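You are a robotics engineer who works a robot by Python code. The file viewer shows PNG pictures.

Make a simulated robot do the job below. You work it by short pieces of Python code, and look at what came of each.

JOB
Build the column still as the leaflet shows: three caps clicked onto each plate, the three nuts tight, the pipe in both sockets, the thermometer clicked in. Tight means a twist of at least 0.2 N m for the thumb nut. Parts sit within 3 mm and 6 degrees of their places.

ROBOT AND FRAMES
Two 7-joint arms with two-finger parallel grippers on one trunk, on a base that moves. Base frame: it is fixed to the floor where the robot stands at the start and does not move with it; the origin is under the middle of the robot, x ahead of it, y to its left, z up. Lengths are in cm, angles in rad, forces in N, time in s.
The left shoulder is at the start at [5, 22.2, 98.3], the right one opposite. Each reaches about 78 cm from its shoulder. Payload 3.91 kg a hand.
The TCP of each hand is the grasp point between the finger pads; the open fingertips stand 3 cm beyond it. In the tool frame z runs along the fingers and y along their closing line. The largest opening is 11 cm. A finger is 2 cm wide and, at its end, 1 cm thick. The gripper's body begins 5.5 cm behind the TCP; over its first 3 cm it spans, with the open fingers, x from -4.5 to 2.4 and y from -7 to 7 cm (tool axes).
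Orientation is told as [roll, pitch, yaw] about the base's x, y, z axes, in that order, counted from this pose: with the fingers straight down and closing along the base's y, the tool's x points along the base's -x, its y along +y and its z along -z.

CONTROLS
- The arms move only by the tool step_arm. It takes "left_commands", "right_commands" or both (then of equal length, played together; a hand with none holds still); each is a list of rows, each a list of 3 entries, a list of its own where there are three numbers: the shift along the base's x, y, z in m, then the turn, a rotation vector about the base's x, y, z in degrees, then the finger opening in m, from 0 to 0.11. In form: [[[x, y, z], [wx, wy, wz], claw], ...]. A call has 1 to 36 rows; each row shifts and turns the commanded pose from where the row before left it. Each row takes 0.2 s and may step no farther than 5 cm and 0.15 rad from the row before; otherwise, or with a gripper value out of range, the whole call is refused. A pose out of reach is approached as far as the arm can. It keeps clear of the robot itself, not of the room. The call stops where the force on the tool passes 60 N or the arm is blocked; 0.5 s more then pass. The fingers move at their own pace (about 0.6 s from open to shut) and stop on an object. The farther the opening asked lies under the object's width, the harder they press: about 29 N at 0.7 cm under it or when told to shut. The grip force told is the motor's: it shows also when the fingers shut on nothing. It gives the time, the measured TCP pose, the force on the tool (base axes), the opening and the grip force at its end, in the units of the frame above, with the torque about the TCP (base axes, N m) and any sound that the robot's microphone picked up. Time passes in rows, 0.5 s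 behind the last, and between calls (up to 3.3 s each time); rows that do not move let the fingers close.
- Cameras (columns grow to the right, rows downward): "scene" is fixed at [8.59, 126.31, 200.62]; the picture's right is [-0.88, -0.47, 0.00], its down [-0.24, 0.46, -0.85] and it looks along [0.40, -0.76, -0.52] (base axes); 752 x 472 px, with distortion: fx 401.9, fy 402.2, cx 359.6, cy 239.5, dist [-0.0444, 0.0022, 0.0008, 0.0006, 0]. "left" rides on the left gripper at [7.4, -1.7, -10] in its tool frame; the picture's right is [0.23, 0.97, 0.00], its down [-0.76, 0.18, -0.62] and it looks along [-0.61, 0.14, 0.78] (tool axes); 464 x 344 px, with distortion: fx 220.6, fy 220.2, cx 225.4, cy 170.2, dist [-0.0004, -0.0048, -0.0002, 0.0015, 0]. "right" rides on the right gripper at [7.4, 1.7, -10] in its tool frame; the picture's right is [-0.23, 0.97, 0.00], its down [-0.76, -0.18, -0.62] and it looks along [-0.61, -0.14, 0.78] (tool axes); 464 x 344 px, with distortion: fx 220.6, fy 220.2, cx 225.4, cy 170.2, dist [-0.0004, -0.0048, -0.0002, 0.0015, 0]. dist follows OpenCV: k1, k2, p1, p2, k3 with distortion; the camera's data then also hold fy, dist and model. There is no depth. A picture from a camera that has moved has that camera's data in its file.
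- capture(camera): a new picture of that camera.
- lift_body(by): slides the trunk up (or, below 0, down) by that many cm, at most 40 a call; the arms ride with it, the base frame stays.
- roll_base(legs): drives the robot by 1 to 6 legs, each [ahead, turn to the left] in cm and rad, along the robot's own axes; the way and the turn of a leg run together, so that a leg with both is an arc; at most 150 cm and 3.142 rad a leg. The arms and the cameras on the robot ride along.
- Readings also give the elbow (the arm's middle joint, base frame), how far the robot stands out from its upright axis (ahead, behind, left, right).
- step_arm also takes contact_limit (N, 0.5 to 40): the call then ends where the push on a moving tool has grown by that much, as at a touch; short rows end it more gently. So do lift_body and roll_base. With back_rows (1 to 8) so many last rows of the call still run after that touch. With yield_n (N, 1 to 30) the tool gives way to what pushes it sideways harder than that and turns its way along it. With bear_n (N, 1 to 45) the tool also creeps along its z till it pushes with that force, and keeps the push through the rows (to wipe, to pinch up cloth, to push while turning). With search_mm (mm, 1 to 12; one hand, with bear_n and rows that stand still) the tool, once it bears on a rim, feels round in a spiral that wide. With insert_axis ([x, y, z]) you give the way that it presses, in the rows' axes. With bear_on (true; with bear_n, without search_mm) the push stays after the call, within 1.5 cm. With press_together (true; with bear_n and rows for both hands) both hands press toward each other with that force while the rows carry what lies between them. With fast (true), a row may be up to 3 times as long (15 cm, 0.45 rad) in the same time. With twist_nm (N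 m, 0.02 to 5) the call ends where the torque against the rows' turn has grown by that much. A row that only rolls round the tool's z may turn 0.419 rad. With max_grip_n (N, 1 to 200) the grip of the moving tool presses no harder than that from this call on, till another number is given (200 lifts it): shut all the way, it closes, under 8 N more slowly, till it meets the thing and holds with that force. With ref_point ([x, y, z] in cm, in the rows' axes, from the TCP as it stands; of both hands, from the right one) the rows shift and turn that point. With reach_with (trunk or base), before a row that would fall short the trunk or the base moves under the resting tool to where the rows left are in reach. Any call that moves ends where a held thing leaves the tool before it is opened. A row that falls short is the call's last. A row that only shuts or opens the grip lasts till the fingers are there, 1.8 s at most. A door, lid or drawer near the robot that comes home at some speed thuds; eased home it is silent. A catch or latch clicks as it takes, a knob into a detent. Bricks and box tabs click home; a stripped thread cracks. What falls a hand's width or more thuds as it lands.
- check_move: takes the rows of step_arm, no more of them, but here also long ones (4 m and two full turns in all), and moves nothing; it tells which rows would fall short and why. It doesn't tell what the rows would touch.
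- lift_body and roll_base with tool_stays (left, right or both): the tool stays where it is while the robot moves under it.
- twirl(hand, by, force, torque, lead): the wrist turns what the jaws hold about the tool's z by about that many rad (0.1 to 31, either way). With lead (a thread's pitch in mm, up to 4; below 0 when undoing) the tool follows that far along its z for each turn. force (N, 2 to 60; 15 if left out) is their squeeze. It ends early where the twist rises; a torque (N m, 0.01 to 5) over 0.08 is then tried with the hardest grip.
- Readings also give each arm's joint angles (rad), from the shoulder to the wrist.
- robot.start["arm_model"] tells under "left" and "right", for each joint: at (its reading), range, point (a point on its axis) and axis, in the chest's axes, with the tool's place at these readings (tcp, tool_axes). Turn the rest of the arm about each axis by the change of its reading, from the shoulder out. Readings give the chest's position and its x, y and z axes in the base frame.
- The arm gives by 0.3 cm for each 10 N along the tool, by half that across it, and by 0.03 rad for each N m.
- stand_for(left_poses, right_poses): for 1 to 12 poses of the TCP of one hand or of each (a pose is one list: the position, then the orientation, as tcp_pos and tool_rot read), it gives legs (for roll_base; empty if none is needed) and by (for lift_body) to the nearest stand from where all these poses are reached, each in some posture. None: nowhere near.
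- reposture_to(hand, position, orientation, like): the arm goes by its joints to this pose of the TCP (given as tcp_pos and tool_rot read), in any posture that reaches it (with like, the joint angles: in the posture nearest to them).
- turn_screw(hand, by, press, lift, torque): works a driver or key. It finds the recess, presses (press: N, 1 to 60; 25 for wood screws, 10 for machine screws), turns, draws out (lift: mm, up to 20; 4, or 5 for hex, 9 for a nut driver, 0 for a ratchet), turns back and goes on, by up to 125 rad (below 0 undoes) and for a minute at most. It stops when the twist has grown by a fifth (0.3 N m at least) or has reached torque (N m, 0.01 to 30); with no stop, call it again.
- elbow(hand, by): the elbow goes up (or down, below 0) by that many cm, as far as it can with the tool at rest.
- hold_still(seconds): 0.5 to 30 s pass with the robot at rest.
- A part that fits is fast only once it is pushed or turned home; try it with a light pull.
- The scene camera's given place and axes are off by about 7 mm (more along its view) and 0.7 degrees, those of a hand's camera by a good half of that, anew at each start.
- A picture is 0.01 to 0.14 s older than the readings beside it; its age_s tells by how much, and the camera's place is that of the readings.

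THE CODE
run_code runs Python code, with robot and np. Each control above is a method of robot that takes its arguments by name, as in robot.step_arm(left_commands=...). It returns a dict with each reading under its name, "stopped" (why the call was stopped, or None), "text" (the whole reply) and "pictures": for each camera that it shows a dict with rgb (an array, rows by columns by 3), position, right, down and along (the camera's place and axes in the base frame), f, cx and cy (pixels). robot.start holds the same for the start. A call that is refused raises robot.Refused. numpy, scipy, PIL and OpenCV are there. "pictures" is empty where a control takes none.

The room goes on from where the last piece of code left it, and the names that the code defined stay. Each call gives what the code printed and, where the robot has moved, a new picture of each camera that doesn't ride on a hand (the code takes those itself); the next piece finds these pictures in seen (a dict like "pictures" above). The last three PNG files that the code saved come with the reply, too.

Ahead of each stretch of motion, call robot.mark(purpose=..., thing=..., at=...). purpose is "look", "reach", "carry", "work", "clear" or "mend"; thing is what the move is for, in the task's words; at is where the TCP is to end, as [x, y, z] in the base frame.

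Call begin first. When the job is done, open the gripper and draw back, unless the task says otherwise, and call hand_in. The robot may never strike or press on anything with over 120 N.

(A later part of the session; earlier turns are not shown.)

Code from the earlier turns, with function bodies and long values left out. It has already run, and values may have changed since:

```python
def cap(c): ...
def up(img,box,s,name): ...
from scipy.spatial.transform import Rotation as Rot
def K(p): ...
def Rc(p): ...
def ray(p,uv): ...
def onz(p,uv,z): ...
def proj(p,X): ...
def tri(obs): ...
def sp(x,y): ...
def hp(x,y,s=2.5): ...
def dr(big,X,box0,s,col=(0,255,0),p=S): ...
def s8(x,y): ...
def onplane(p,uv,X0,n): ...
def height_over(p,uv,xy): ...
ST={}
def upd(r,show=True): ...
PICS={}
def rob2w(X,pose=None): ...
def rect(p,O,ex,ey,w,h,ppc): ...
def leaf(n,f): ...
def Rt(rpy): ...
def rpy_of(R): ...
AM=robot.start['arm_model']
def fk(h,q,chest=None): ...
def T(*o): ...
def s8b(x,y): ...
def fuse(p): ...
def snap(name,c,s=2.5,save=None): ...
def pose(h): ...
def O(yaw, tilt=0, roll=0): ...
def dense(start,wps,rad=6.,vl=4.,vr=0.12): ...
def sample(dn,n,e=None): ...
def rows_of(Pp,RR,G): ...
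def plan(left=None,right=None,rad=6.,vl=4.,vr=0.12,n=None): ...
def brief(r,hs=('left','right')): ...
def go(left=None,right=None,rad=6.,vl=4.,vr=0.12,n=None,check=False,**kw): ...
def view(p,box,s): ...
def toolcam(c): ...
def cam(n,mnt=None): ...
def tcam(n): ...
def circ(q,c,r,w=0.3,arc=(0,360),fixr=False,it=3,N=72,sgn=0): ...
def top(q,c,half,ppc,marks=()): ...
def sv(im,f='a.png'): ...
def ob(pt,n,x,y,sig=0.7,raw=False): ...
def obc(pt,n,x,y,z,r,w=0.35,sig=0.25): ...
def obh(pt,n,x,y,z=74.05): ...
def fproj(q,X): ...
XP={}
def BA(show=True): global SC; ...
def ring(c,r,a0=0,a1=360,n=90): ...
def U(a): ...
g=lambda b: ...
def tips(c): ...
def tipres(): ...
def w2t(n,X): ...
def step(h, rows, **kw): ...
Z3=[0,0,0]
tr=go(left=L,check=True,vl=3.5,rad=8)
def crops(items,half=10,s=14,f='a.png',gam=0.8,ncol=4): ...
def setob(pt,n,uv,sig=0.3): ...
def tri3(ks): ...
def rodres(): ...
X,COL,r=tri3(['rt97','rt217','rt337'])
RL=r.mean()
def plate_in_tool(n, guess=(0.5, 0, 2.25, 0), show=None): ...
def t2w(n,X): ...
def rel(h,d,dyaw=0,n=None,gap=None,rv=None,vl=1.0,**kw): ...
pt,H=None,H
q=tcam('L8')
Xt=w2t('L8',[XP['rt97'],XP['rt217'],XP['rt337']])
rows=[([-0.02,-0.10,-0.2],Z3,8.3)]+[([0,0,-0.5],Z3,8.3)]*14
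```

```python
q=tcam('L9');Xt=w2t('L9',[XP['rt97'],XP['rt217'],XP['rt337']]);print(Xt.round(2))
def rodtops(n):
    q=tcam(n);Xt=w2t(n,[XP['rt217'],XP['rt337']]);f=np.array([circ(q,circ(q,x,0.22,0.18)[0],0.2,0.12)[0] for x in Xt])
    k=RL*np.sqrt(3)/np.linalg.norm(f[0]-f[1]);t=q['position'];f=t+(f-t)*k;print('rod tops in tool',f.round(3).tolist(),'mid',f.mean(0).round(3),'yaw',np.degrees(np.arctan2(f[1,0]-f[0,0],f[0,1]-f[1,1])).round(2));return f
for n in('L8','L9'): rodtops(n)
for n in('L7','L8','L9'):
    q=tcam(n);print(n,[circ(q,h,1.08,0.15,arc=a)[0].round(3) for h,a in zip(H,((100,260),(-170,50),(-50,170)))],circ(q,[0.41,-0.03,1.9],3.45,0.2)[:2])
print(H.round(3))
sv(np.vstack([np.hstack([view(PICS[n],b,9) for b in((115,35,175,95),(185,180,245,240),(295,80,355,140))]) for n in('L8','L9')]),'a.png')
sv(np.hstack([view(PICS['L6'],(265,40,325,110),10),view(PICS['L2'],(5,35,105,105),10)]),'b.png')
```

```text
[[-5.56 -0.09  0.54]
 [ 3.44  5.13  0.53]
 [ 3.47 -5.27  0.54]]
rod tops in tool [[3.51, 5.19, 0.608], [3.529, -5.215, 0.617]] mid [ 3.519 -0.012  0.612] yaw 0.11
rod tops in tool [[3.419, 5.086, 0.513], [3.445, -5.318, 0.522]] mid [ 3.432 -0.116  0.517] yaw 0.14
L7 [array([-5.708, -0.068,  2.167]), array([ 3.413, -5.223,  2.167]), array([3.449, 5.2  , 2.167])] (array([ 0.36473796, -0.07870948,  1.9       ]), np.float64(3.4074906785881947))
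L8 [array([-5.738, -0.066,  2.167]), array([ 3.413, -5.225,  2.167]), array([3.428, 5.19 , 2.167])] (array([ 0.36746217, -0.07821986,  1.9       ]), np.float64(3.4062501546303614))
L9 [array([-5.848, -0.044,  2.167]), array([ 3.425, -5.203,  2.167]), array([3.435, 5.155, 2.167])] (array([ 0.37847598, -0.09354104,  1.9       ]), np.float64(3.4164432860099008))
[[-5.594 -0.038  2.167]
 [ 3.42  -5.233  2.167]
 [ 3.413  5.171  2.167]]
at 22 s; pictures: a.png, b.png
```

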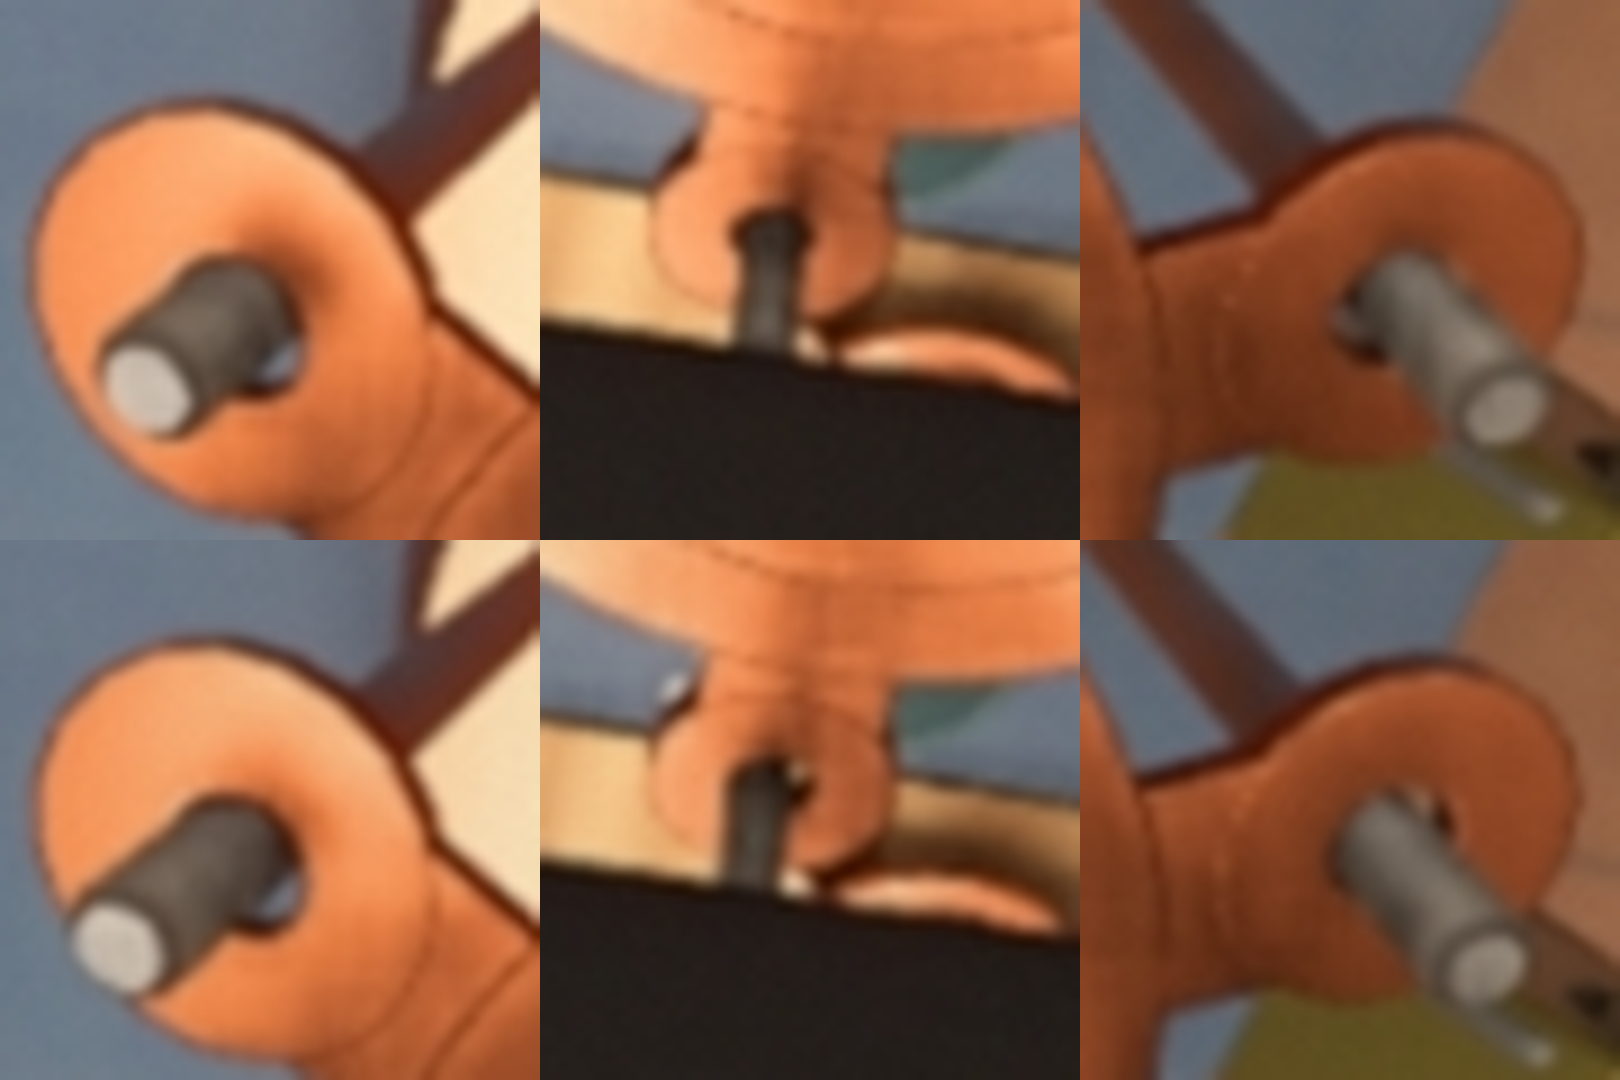

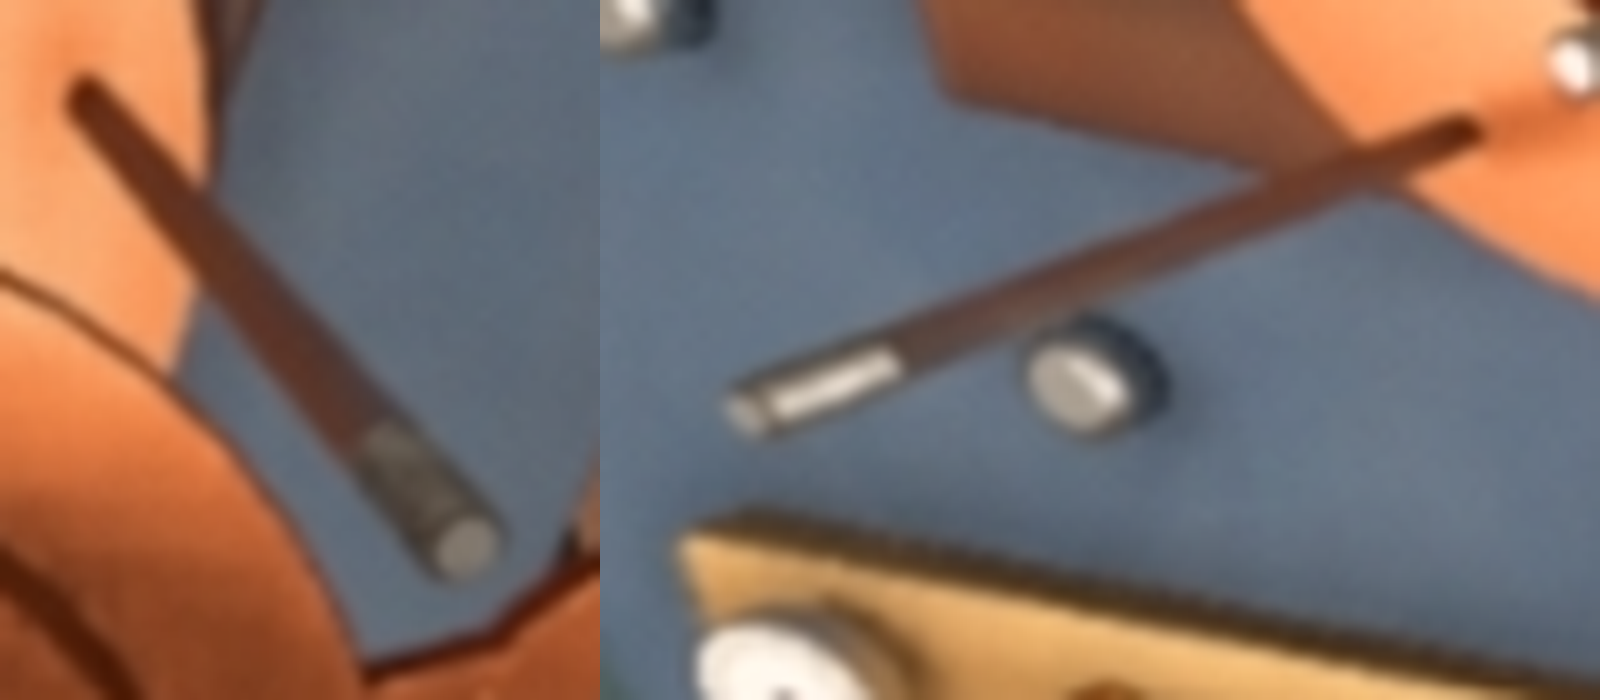

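```python
robot.mark(purpose='carry',thing='first plate',at=[82.2,-3.1,93.5])
rows=[([0.09,0.0,0.0],Z3,8.3),([0,0,-0.05],Z3,8.3),([0,0,-0.15],Z3,8.3),([0,0,-0.3],Z3,8.3)]+[([0,0,-0.5],Z3,8.3)]*13
step('left',rows,contact_limit=7)
snap('L10','left');snap('R10','right',save=False);print(pose('left')[0])
sv(view(PICS['R10'],(165,20,305,190),6),'b.png')
```

```text
t 26.3 stopped: None
  left [82.1, -3.19, 93.91] [ 0.1  0.1 97.6] F [-0.9, 0.1, -3.4] M [-0.01, -0.01, 0.0] gap 9.14 grip 22.5 elb [76.44, 24.79, 117.5] q [1.852, 0.195, -1.754, 1.806, -1.328, 1.388, -0.002]
  > left joints allow a turn about the tool's z of: [2.967, -3.665]
  chest [46.39, -5.36, 109.78]
[82.11379656 -3.18502836 93.94252444]
at 26 s; pictures: scene, l.png, b.png
```

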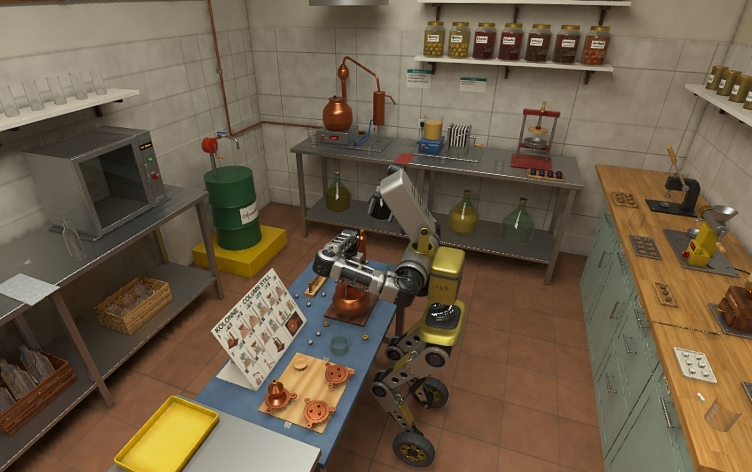

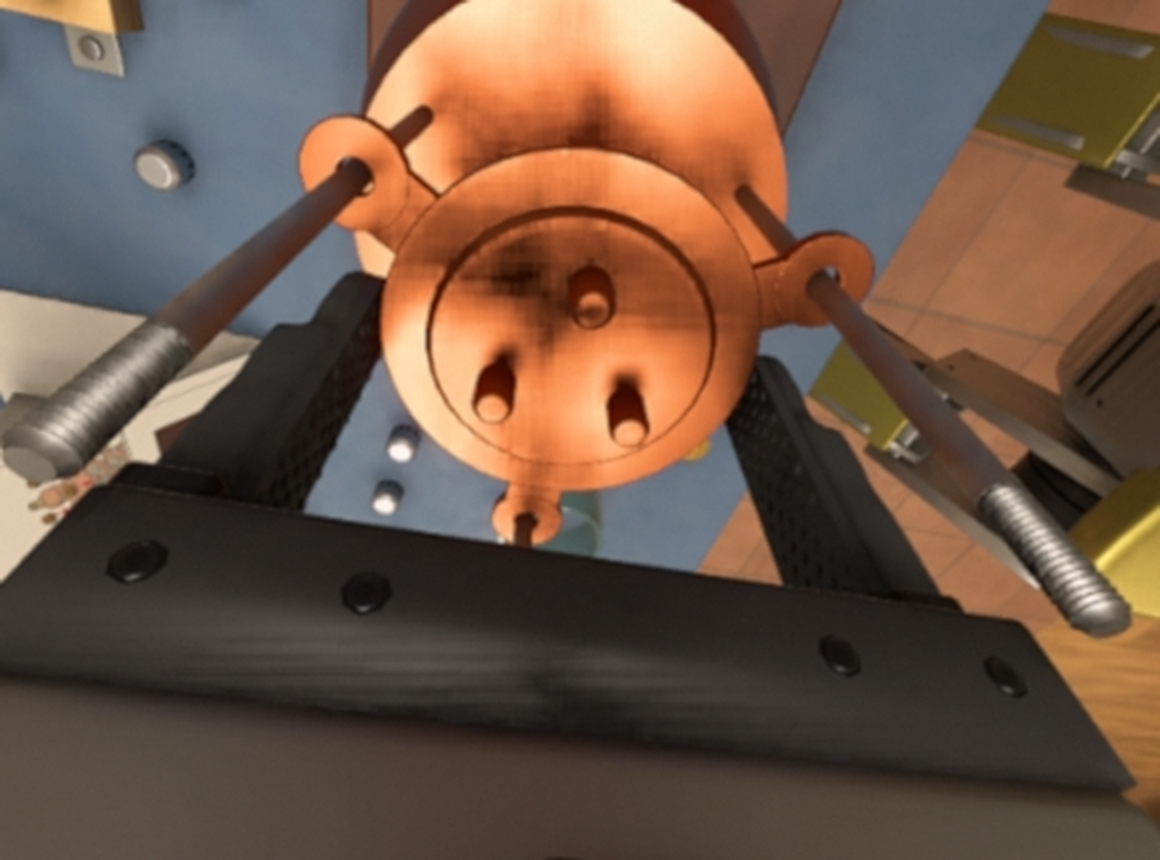

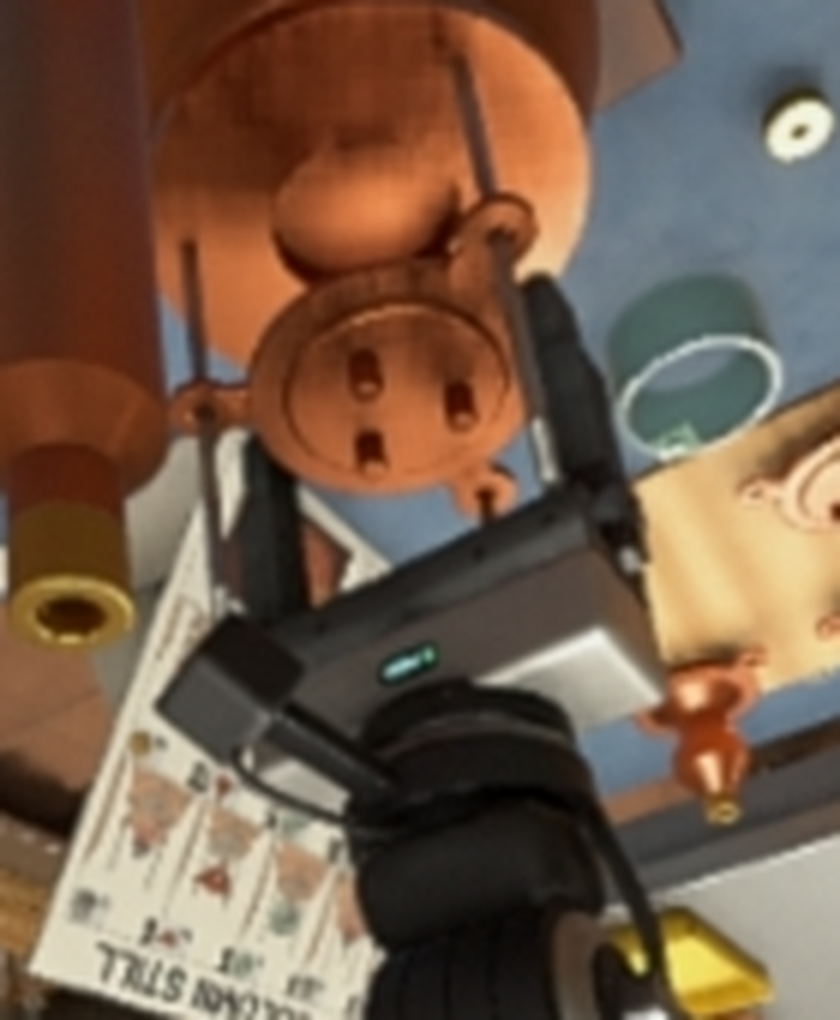

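```python
robot.mark(purpose='carry',thing='first plate',at=[82.2,-3.1,87.4])
rows=[([0.07,0.05,-0.2],Z3,8.3)]+[([0,0,-0.5],Z3,8.3)]*11+[([0,0,-0.3],Z3,8.3)]*2+[([0,0,-0.15],Z3,8.3)]*4
step('left',rows,contact_limit=6)
snap('L11','left');snap('R11','right',save=False);print(pose('left')[0])
sv(view(PICS['R11'],(165,0,305,170),6),'b.png')
```

```text
t 30.4 stopped: stopped in row 18 (left hand): the force on the tool changed by as much as was asked; the commanded pose now lies on the row's line, as far along as the tool got
  left [82.19, -3.17, 87.41] [ 0.   0.1 97.6] F [-0.4, -0.1, -2.1] M [-0.02, -0.03, -0.06] gap 9.14 grip 23.3 elb [77.15, 24.19, 114.37] q [1.74, 0.175, -1.854, 1.801, -1.461, 1.29, 0.023]
  > left joints allow a turn about the tool's z of: [2.967, -2.967]
  > stopped in row 18 (left hand): the force on the tool changed by as much as was asked; the commanded pose now lies on the row's line, as far along as the tool got
  chest [46.38, -5.36, 109.77]
[82.33006943 -3.08772724 87.45893961]
at 30 s; pictures: scene, l.png, b.png
```

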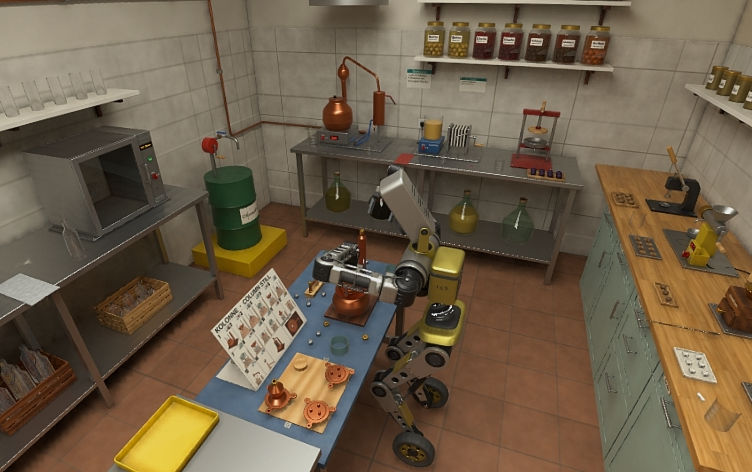

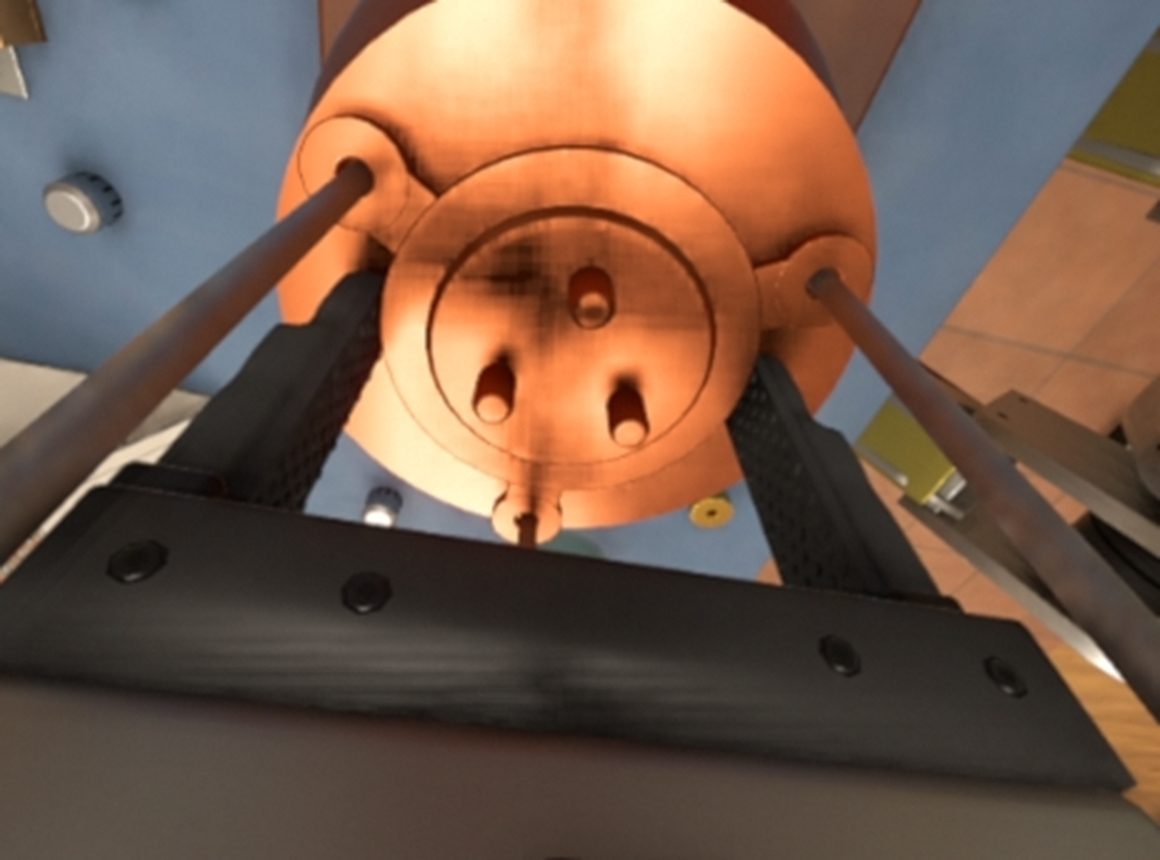

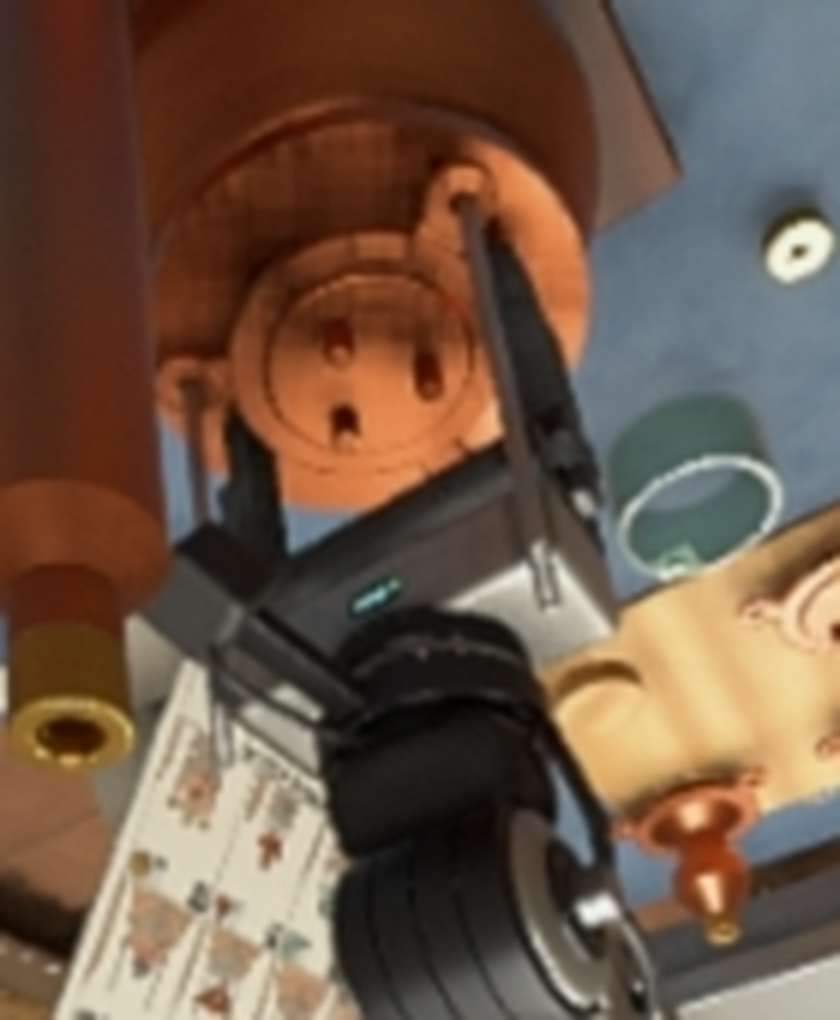

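```python
for n,x,y in[('L6',112,32),('L7',85,25),('L8',56,29),('L9',52,29),('L10',153,167),('L11',68,209)]: print(n,onz(cam(n),hp(x,y),73.8).round(2))
q=cam('L11');c=onz(q,hp(68,209),73.8);f=circ(q,c,0.8,0.25);print(f)
box=(10,60,60,102);b=view(q,box,20);b2=b.copy()
c=f[0]
for r,dz,col in((f[1],0,(0,255,0)),(1.1,-0.35,(255,255,0)),(1.1,-1.8,(0,255,255))): dr(b2,ring(c+[0,0,dz],r),box[:2],20,col,q)
sv(np.hstack([b,b2]),'a.png')
q=tcam('L7');box=(180,95,275,190);b=view(q,box,10)
rs=[]
for a in(0,120,240):
    c=np.array([0.41,-0.03,0])+1.9*U(a)
    for z,r,col in((0.6,0.42,(0,255,0)),(1.9,0.5,(0,255,255))): dr(b,ring(c+[0,0,z],r),box[:2],10,col,q)
sv(b,'b.png')
sv(np.hstack([view(PICS['R3'],(135,30,165,60),16),view(PICS['L11'],(138,188,168,218),16)]),'c.png')
```

```text
L6 [110.52   1.17  73.8 ]
L7 [110.49   1.03  73.8 ]
L8 [110.62   1.14  73.8 ]
L9 [110.65   1.12  73.8 ]
L10 [101.94   3.64  73.8 ]
L11 [101.92   3.68  73.8 ]
(array([101.93303797,   3.789438  ,  73.8       ]), np.float64(0.8145673264037934), 0.010985909456249705, array([26.727113  , 84.02992096]))
at 30 s; pictures: a.png, b.png, c.png
```

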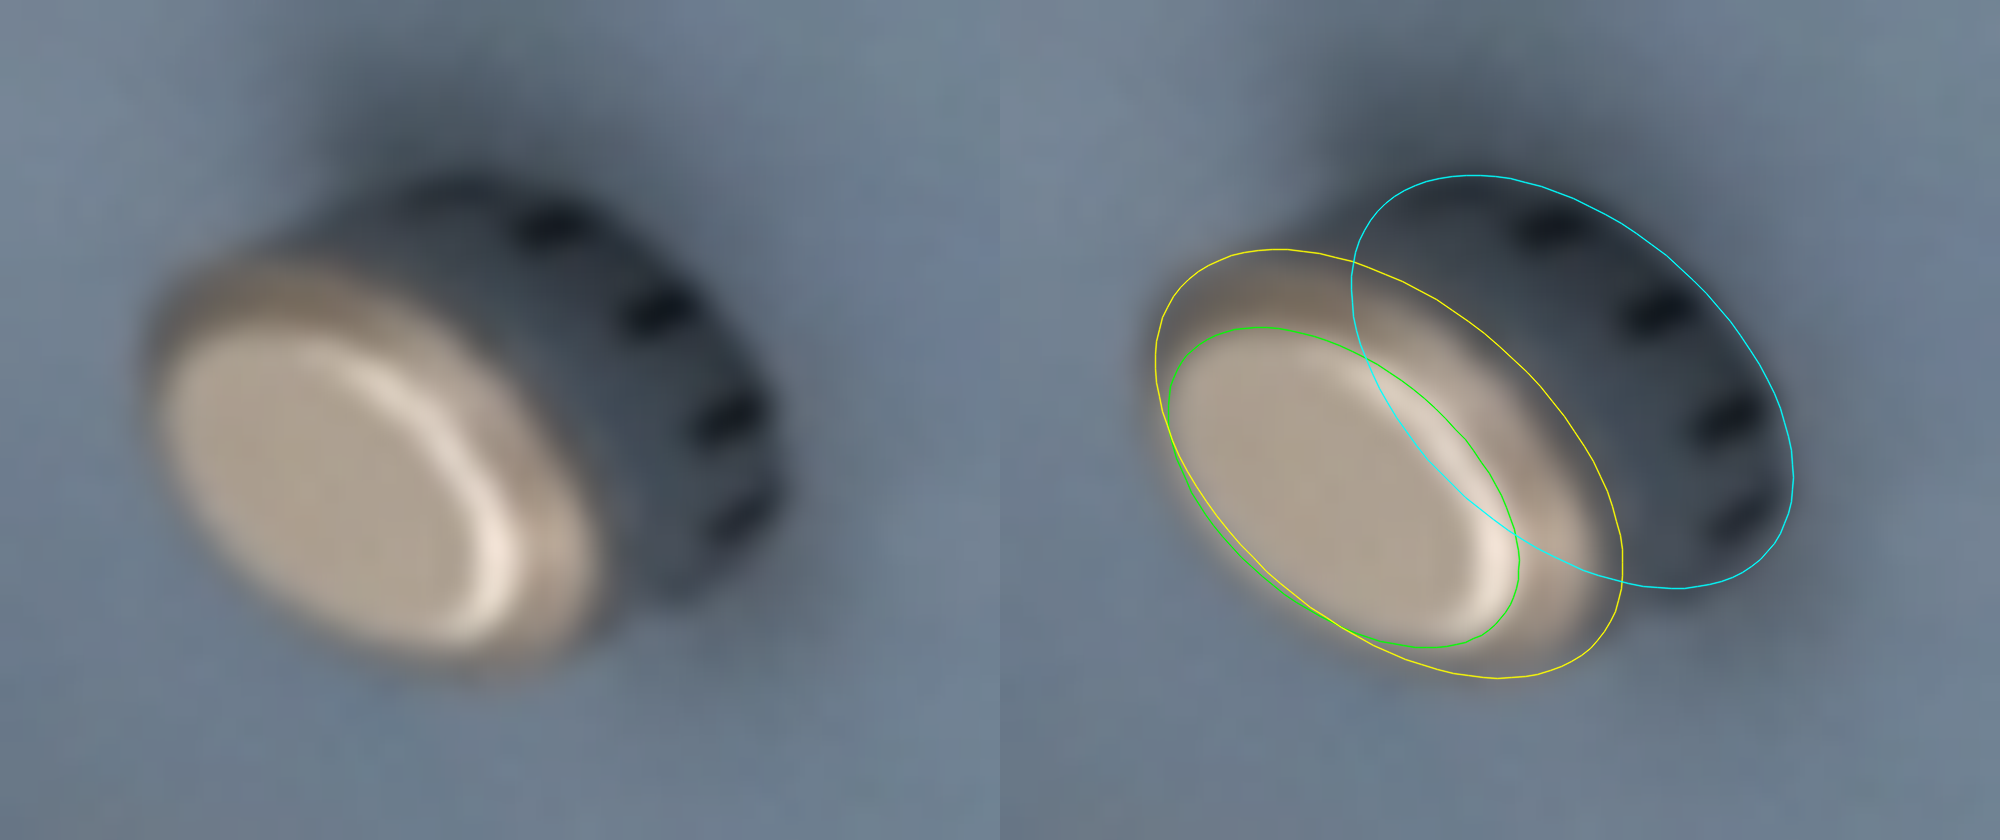

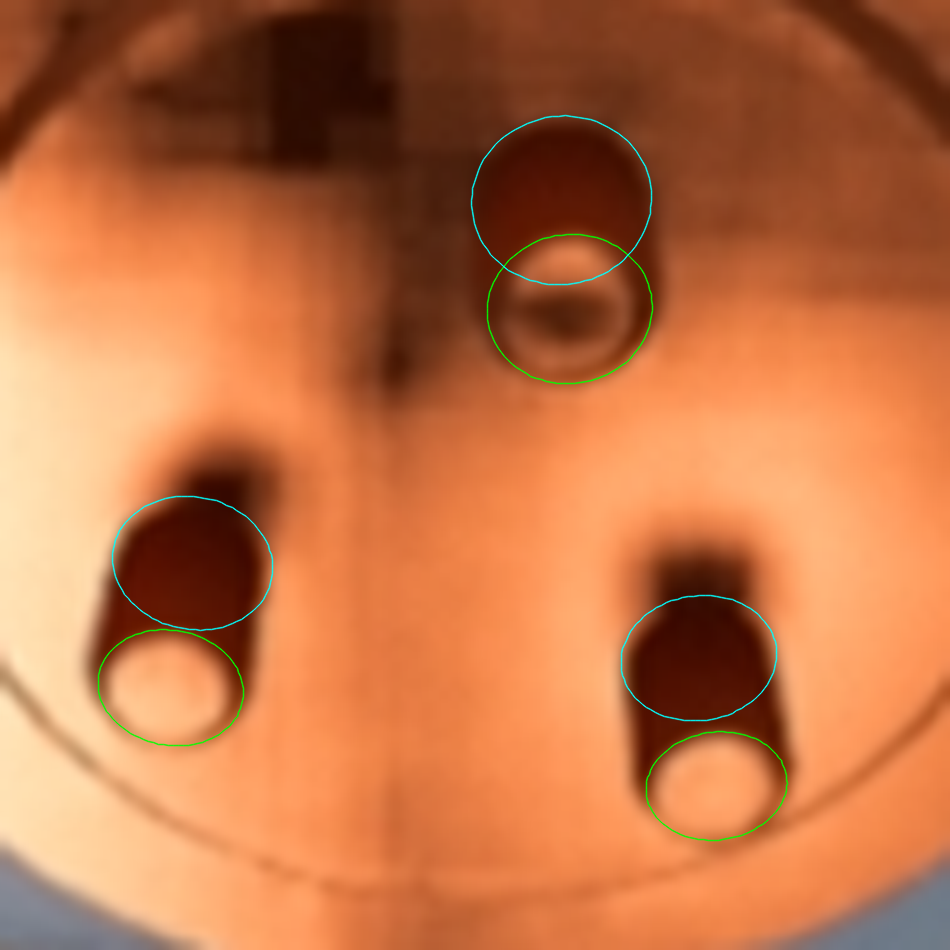

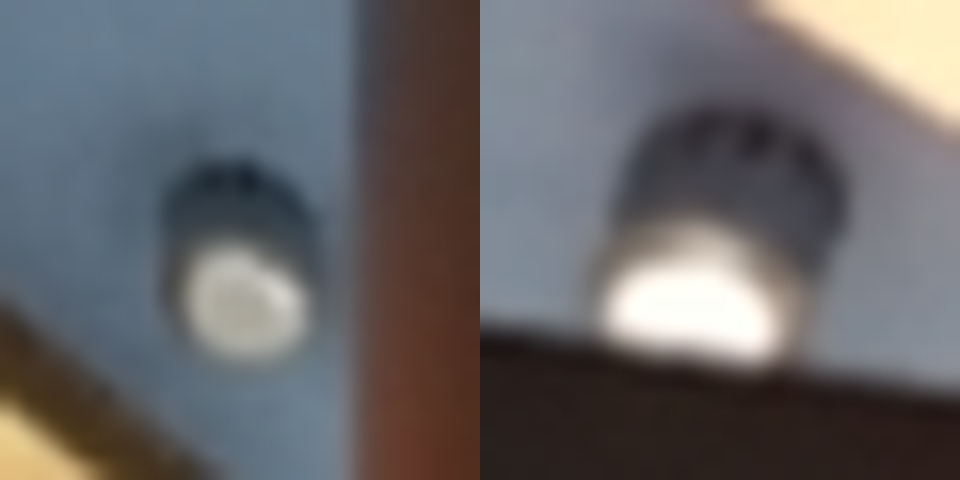

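```python
robot.mark(purpose='clear',thing='first plate',at=[82.2,-3.1,87.5])
step('left',[([0,0,0.05],Z3,10.2),([0,0,0.1],Z3,10.2)])
snap('L12','left');snap('R12','right',save=False);print(pose('left')[0])
sv(view(PICS['R12'],(175,0,285,110),8),'b.png')
```

```text
t 31.3 stopped: None
  left [82.27, -3.34, 87.61] [ 0.   0.1 97.6] F [-0.1, 1.0, -0.5] M [0.02, -0.06, -0.04] gap 10.14 grip 0.0 elb [77.43, 24.11, 114.46] q [1.742, 0.175, -1.85, 1.799, -1.459, 1.292, 0.021]
  > left joints allow a turn about the tool's z of: [2.967, -2.967]
  chest [46.37, -5.36, 109.78]
[82.2979801  -3.18089945 87.58079094]
at 31 s; pictures: scene, l.png, b.png
```

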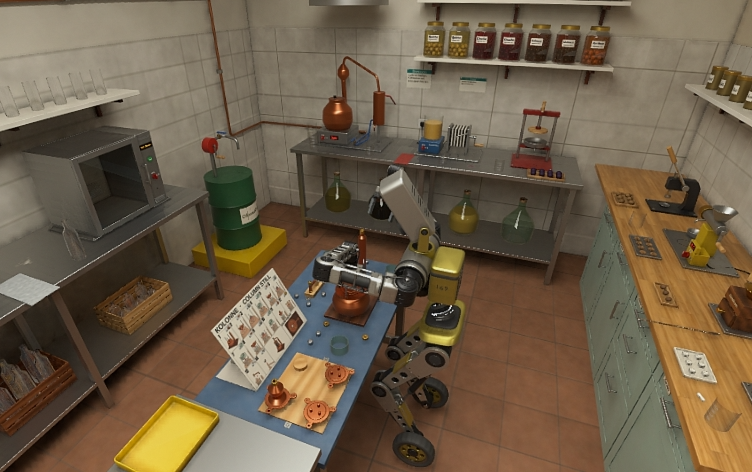

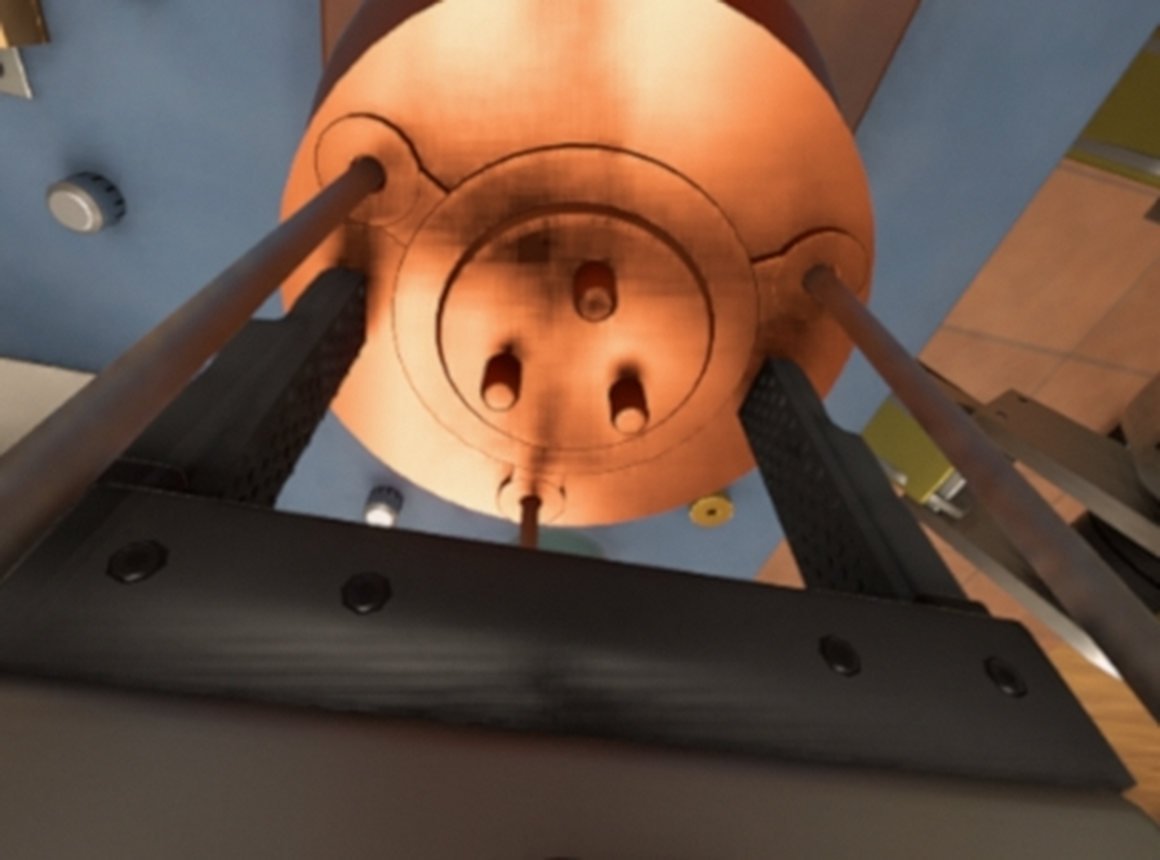

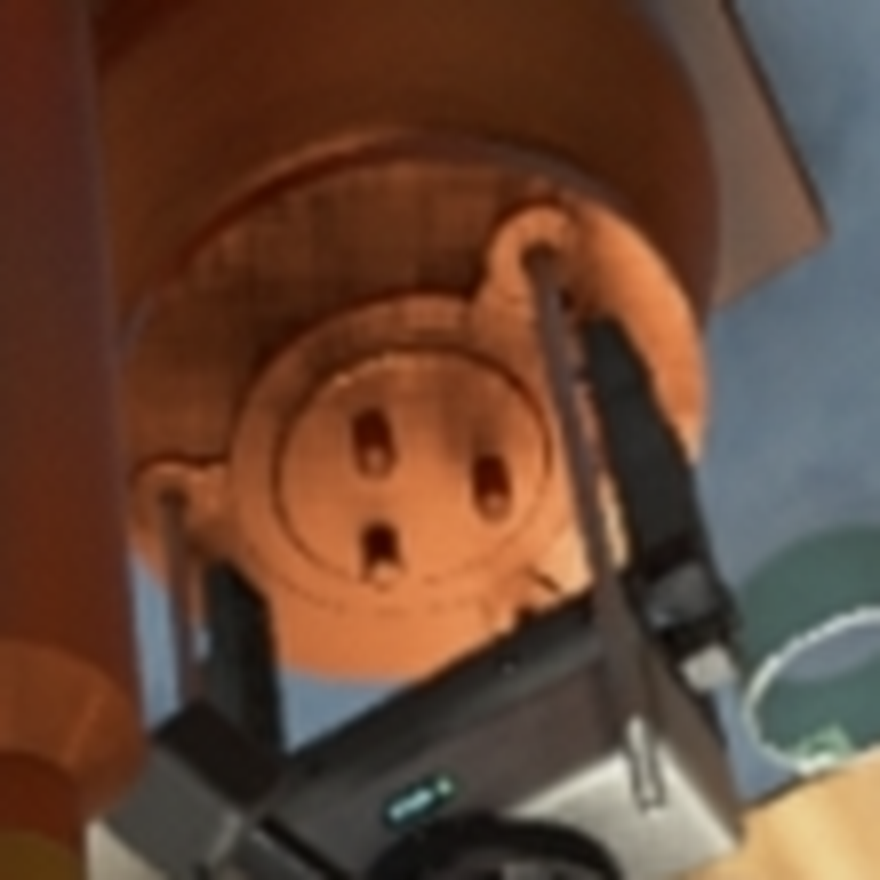

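```python
q=cam('L12');RIS={}
for a in(277.5,37.5,157.5):
    c=COL+1.9*U(a);c[2]=86.34;f=circ(q,c,0.35,0.16,sgn=-1);print(a,f[0].round(3),(f[0]-c).round(3),round(f[1],3),round(f[2],3));RIS[a]=f[0]
print(circ(q,[*COL[:2],84.78],4.6,0.2),circ(q,[*COL[:2],85.03],3.42,0.15))
def captop(n,c,z=73.7):
    q=cam(n);c=np.r_[c[:2],z];f=circ(q,c,0.8,0.35,sgn=-1);return f
CAP={1:[87,18.4],2:[87.1,24.6],3:[101.9,3.75],4:[110.6,1.15],5:[99.6,-6.2],6:[99.8,-19],7:[95,-27.6],8:[98.4,-37.6],9:[93,-41.8]}
it=[]
for k,ns in {1:['L2','L10','L8','R2'],2:['L2','L10','R2'],3:['L2','L11','L10','L6','L8'],4:['L2','L6','L8','R2'],5:['L2','R2','R3']}.items():
    for n in ns:
        f=captop(n,np.array(CAP[k]));print(k,n,f[0].round(2),round(f[1],2),round(f[2],3));it.append((n,f[3],k))
crops(it,half=12,s=9,ncol=5)
```

```text
277.5 [82.523 -5.439 86.34 ] [ 0.012 -0.036  0.   ] 0.341 0.008
37.5 [83.775 -2.382 86.34 ] [ 0.005 -0.019  0.   ] 0.345 0.009
157.5 [80.515 -2.809 86.34 ] [ 0.008 -0.017  0.   ] 0.361 0.005
(array([82.26986727, -3.49354812, 84.78      ]), np.float64(4.625059428019317), 0.024049551444594697, array([228.8832113 , 137.55361575])) (array([82.28901752, -3.47182602, 85.03      ]), np.float64(3.419339066287884), 0.015560610121614252, array([228.51417298, 139.72895895]))
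1 L2 [86.9  18.47 73.7 ] 0.83 0.01
1 L10 [86.85 18.55 73.7 ] 0.81 0.022
1 L8 [86.9  18.54 73.7 ] 0.81 0.022
1 R2 [86.86 18.43 73.7 ] 0.82 0.017
2 L2 [87.11 24.5  73.7 ] 0.83 0.015
2 L10 [87.05 24.57 73.7 ] 0.82 0.024
2 R2 [87.06 24.47 73.7 ] 0.81 0.02
3 L2 [101.82   3.99  73.7 ] 0.89 0.032
3 L11 [102.     3.85  73.7 ] 0.82 0.011
3 L10 [101.93   3.87  73.7 ] 0.82 0.008
3 L6 [101.88   3.86  73.7 ] 0.83 0.007
3 L8 [101.95   3.86  73.7 ] 0.82 0.011
4 L2 [110.8    1.33  73.7 ] 0.87 0.038
4 L6 [110.85   1.34  73.7 ] 0.82 0.013
4 L8 [110.92   1.34  73.7 ] 0.82 0.01
4 R2 [110.76   1.26  73.7 ] 0.86 0.037
5 L2 [99.65 -5.92 73.7 ] 0.84 0.025
5 R2 [99.56 -6.08 73.7 ] 0.82 0.018
5 R3 [99.61 -6.03 73.7 ] 0.83 0.021
at 31 s; pictures: a.png
```

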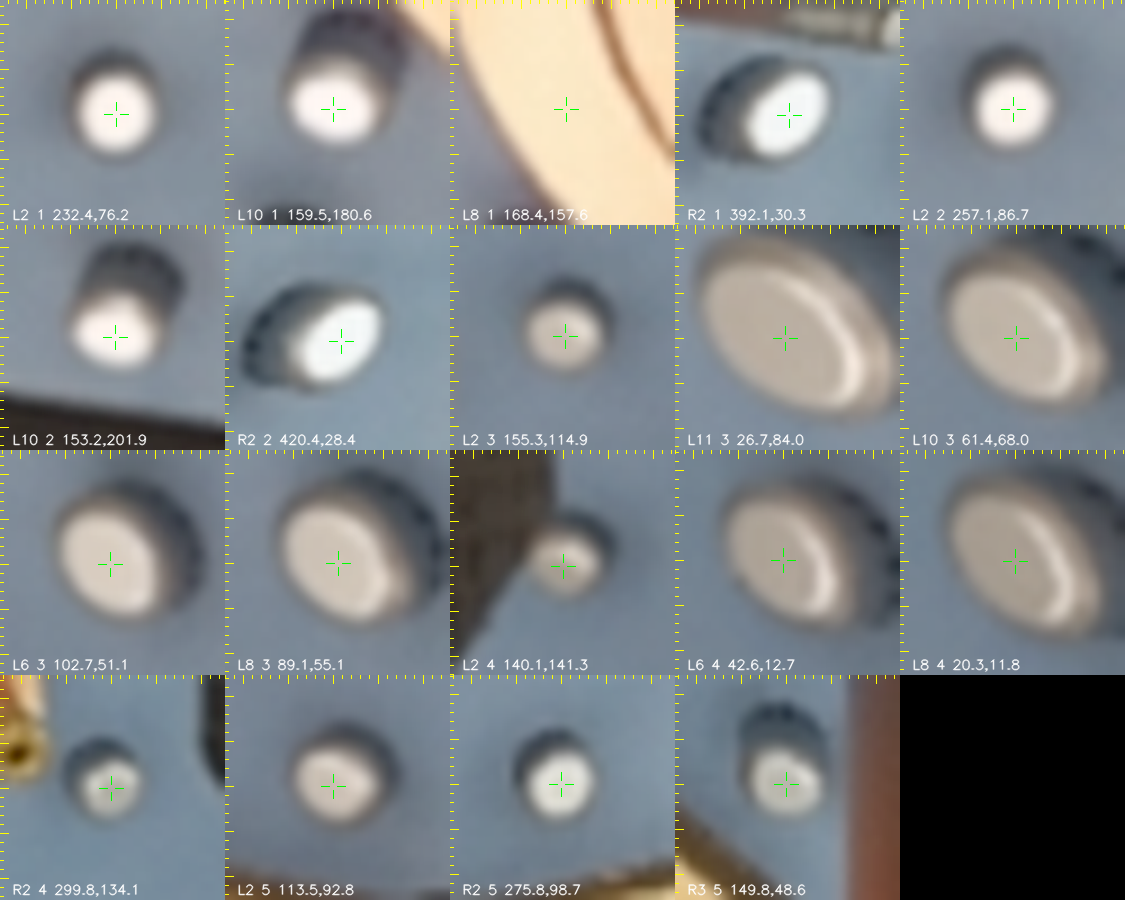

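```python
CAP.update({1:[86.87,18.48],2:[87.08,24.52],3:[101.9,3.83],4:[110.8,1.3],5:[99.6,-6.05]})
def cyl(x,y,r,z0,z1,dz=0.5):
    n=1 if r<0.4 else max(8,int(r*8));a=np.linspace(0,2*np.pi,n,endpoint=False);zs=np.linspace(z0,z1,int((z1-z0)/dz)+2)
    rr=0 if n==1 else r
    return np.array([[x+rr*np.cos(t),y+rr*np.sin(t),z] for t in a for z in zs]),(r if n==1 else 0)
OB={}
for k in('rt97','rt217','rt337'): OB[k]=cyl(*XP[k][:2],0.3,84.4,100.25,0.3)
CON=XP['cond'].copy()
OB['cond']=(np.vstack([cyl(*CON[:2],2.3,73,104.8,1)[0],cyl(*CON[:2],1.25,104.8,107.95)[0]]),0)
OB['boiler']=(np.vstack([cyl(*COL[:2],9.2,75,82,1)[0],cyl(*COL[:2],7.6,82,84.4,1)[0]]),0)
BR_=np.array([96.4,13.4,72.3]);tl=U(97.5)
OB['leaflet']=(np.array([BR_+tl*a+(U(7.5)*0.5+[0,0,0.866])*b for a in np.linspace(0,42.5,30) for b in np.linspace(0,30.5,24)]),0)
OB['dome']=cyl(81.5,55,3,74,84)
OB['glassA']=cyl(74.2,21.6,4.1,72,76.5);OB['glassB']=cyl(76,-39,4.1,72,76.5);OB['glassC']=cyl(113.5,-36,4.1,72,76.5)
OB['pipe']=(np.vstack([np.linspace([108.9,-4.6,74],[108.9,-4.6,81.5],12),np.linspace([108.9,-4.6,79],[110.5,-19.4,78],20)]),0.9)
def handboxes(h,gap):
    s=-1 if h=='left' else 1;g=gap/2
    B=[]
    for sg in(1,-1):
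        for th,z0,z1 in((1.25,0.3,3),(1.9,-5.5,0.3)):
            y=sorted([sg*g,sg*(g+th)]);B.append(([-1,y[0],z0],[1,y[1],z1]))
    B.append(([-2.4,-max(6.4,g+1.9),-10],[2.4,max(6.4,g+1.9),-5.5]));B.append(([-4.5,-4,-10],[0,4,-5.5]))
    y=sorted([s*-0.3,s*3.9]);B.append(([6,y[0],-14],[10.3,y[1],-8.5]));y=sorted([0,s*2.6]);B.append(([2,y[0],-14],[7,y[1],-11]))
    return np.array(B)
def segd(X,a,b):
    t=np.clip((X-a)@(b-a)/((b-a)@(b-a)),0,1);return np.linalg.norm(X-a-t[:,None]*(b-a),axis=1)
def jac(h,q):
    m=AM[h];R=np.eye(3);t=np.zeros(3);ps=[];ax=[]
    for i in range(7):
        a=np.array(m['axis'][i]);a=a/np.linalg.norm(a);p=np.array(m['point'][i]);ps.append(R@p+t);ax.append(R@a)
        Ri=Rot.from_rotvec(a*(q[i]-m['at'][i])).as_matrix();t=R@(p-Ri@p)+t;R=R@Ri
    tcp=R@np.array(m['tcp'])+t
    return tcp,R@np.array(m['tool_axes']).T,np.array([np.r_[np.cross(a,tcp-p)/100,a] for a,p in zip(ax,ps)]).T
def chest(): return np.array(ST['chest position']),Rot.from_matrix(np.array(ST['chest axes']).T).as_matrix()
def ik(h,q,T,R,ch=None):
    cp,cR=ch or chest();T=cR.T@(T-cp);R=cR.T@R;q=np.array(q,float);lo,hi=np.array(AM[h]['range']).T
    for i in range(40):
        t,r,J=jac(h,q);e=np.r_[(T-t)/100,Rot.from_matrix(R@r.T).as_rotvec()]
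        if np.linalg.norm(e)<2e-4: break
        Wt=np.ones(7)
        for _ in range(3):
            Jw=J*Wt;dq=Wt*(Jw.T@np.linalg.solve(Jw@Jw.T+1e-5*np.eye(6),e));bad=((q>=hi)&(dq>0))|((q<=lo)&(dq<0))
            if not bad.any():break
            Wt[bad]=0
        q=np.clip(q+dq*min(1,0.08/np.abs(dq).max()),lo,hi)
    return q,np.linalg.norm(e)
def clear(h,tr,q=None,ch=None,held=None,skip=(),verbose=True,gap=None):
    Pp,RR,G=tr;q=np.array(ST[h+'_joint angles'] if q is None else q);best={};emax=0
    for i in range(len(Pp)-1):
      for f in((0,0.5) if i<len(Pp)-2 else (0,0.5,1)):
        T=Pp[i]*(1-f)+Pp[i+1]*f;R=(Rot.from_rotvec((RR[i+1]*RR[i].inv()).as_rotvec()*f)*RR[i]).as_matrix();g=gap or G[i]
        q,e=ik(h,q,T,R,ch);emax=max(emax,e);pts=fk(h,q,ch)[2];B=handboxes(h,g)
        if held is not None: B=np.vstack([B,np.array(held,float).reshape(-1,2,3)])
        for k,(X,r) in OB.items():
            if k in skip: continue
            Xt=(X-T)@R
            d=np.linalg.norm(np.maximum(0,np.maximum(B[:,None,0]-Xt[None],Xt[None]-B[:,None,1])),axis=2).min(1)
            dh=min(d.min(),segd(Xt,np.array([0,0,-12.]),np.array([0,0,-17.])).min()-3.5)-r
            da=min(segd(X,pts[5],pts[3]).min()-4.5,segd(X,pts[3],pts[1]).min()-5.5)-r
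            for nm,v in((k,dh),(k+'/arm',da)):
                if v<best.get(nm,(1e9,))[0]: best[nm]=(round(float(v),1),i)
    if verbose: print(h,'clear',{k:v for k,v in sorted(best.items(),key=lambda kv:kv[1][0]) if v[0]<6},'ikerr',round(emax,4),'q',q.round(2),'elbow',pts[3].round(1))
    return q
# test the elbow model on the carry already made
q=np.array([1.484,1.168,-1.93,1.658,-1.649,1.136,-1.059])
for T in list(tr['left'][0])+list(np.linspace([82.2,-3.1,105.6],[82.2,-3.1,87.5],10)):
    q,e=ik('left',q,T,O(97.3))
    if abs(T[2]-105.6)<0.01: print(q.round(2),fk('left',q)[2][3].round(1))
print(q.round(2),fk('left',q)[2][3].round(1),ST['left_joint angles'])
def cap_pose(k,yaw,off=0.45,z=75.75): return np.r_[np.array(CAP[k])-off*U(yaw)[:2],z]
T_,R_=pose('left');tg=cap_pose(1,97.5)
L=[(T_+[0,0,3],O(97.5),10.2),([82.25,-3.1,104.8],O(97.5),4.5),([86,11,103],O(97.5),4),(tg+[0,0,8],O(97.5),4),(tg,O(97.5),4)]
tr=go(left=L,check=True,rad=6);clear('left',tr['left']);print(tr['left'][0].round(1).tolist())
```

```text
[ 2.03  0.2  -1.58  1.68 -1.12  1.6  -0.09] [ 74.4  24.7 122.8]
[ 2.03  0.2  -1.58  1.68 -1.12  1.6  -0.09] [ 74.4  24.6 122.8]
[ 1.75  0.17 -1.86  1.8  -1.46  1.29  0.02] [ 77.2  24.2 114.4] [1.742, 0.175, -1.85, 1.799, -1.459, 1.292, 0.021]
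17 rows: every row is in reach
left clear {'rt97': (0.4, 6), 'rt217': (0.6, 0), 'rt337': (0.6, 1), 'boiler': (1.1, 0), 'rt97/arm': (2.8, 0), 'cond': (2.8, 3), 'rt337/arm': (4.0, 0), 'rt217/arm': (4.1, 0), 'glassA': (5.2, 16), 'leaflet': (5.6, 16)} ikerr 0.0001 q [ 1.48  0.7  -1.95  1.72 -1.72  1.15 -0.5 ] elbow [ 69.9  37.9 106.9]
[[82.3, -3.2, 87.6], [82.3, -3.2, 88.7], [82.3, -3.2, 90.9], [82.3, -3.2, 94.3], [82.3, -3.1, 98.2], [82.4, -2.5, 102.0], [83.2, 0.6, 104.1], [84.2, 4.3, 103.8], [85.2, 8.0, 103.0], [85.9, 11.1, 100.8], [86.3, 13.1, 97.4], [86.4, 14.4, 93.7], [86.6, 15.7, 90.0], [86.8, 16.9, 86.3], [86.9, 17.7, 82.5], [86.9, 18.0, 79.1], [86.9, 18.0, 76.9], [86.9, 18.0, 75.8]]
at 31 s; pictures: scene
```

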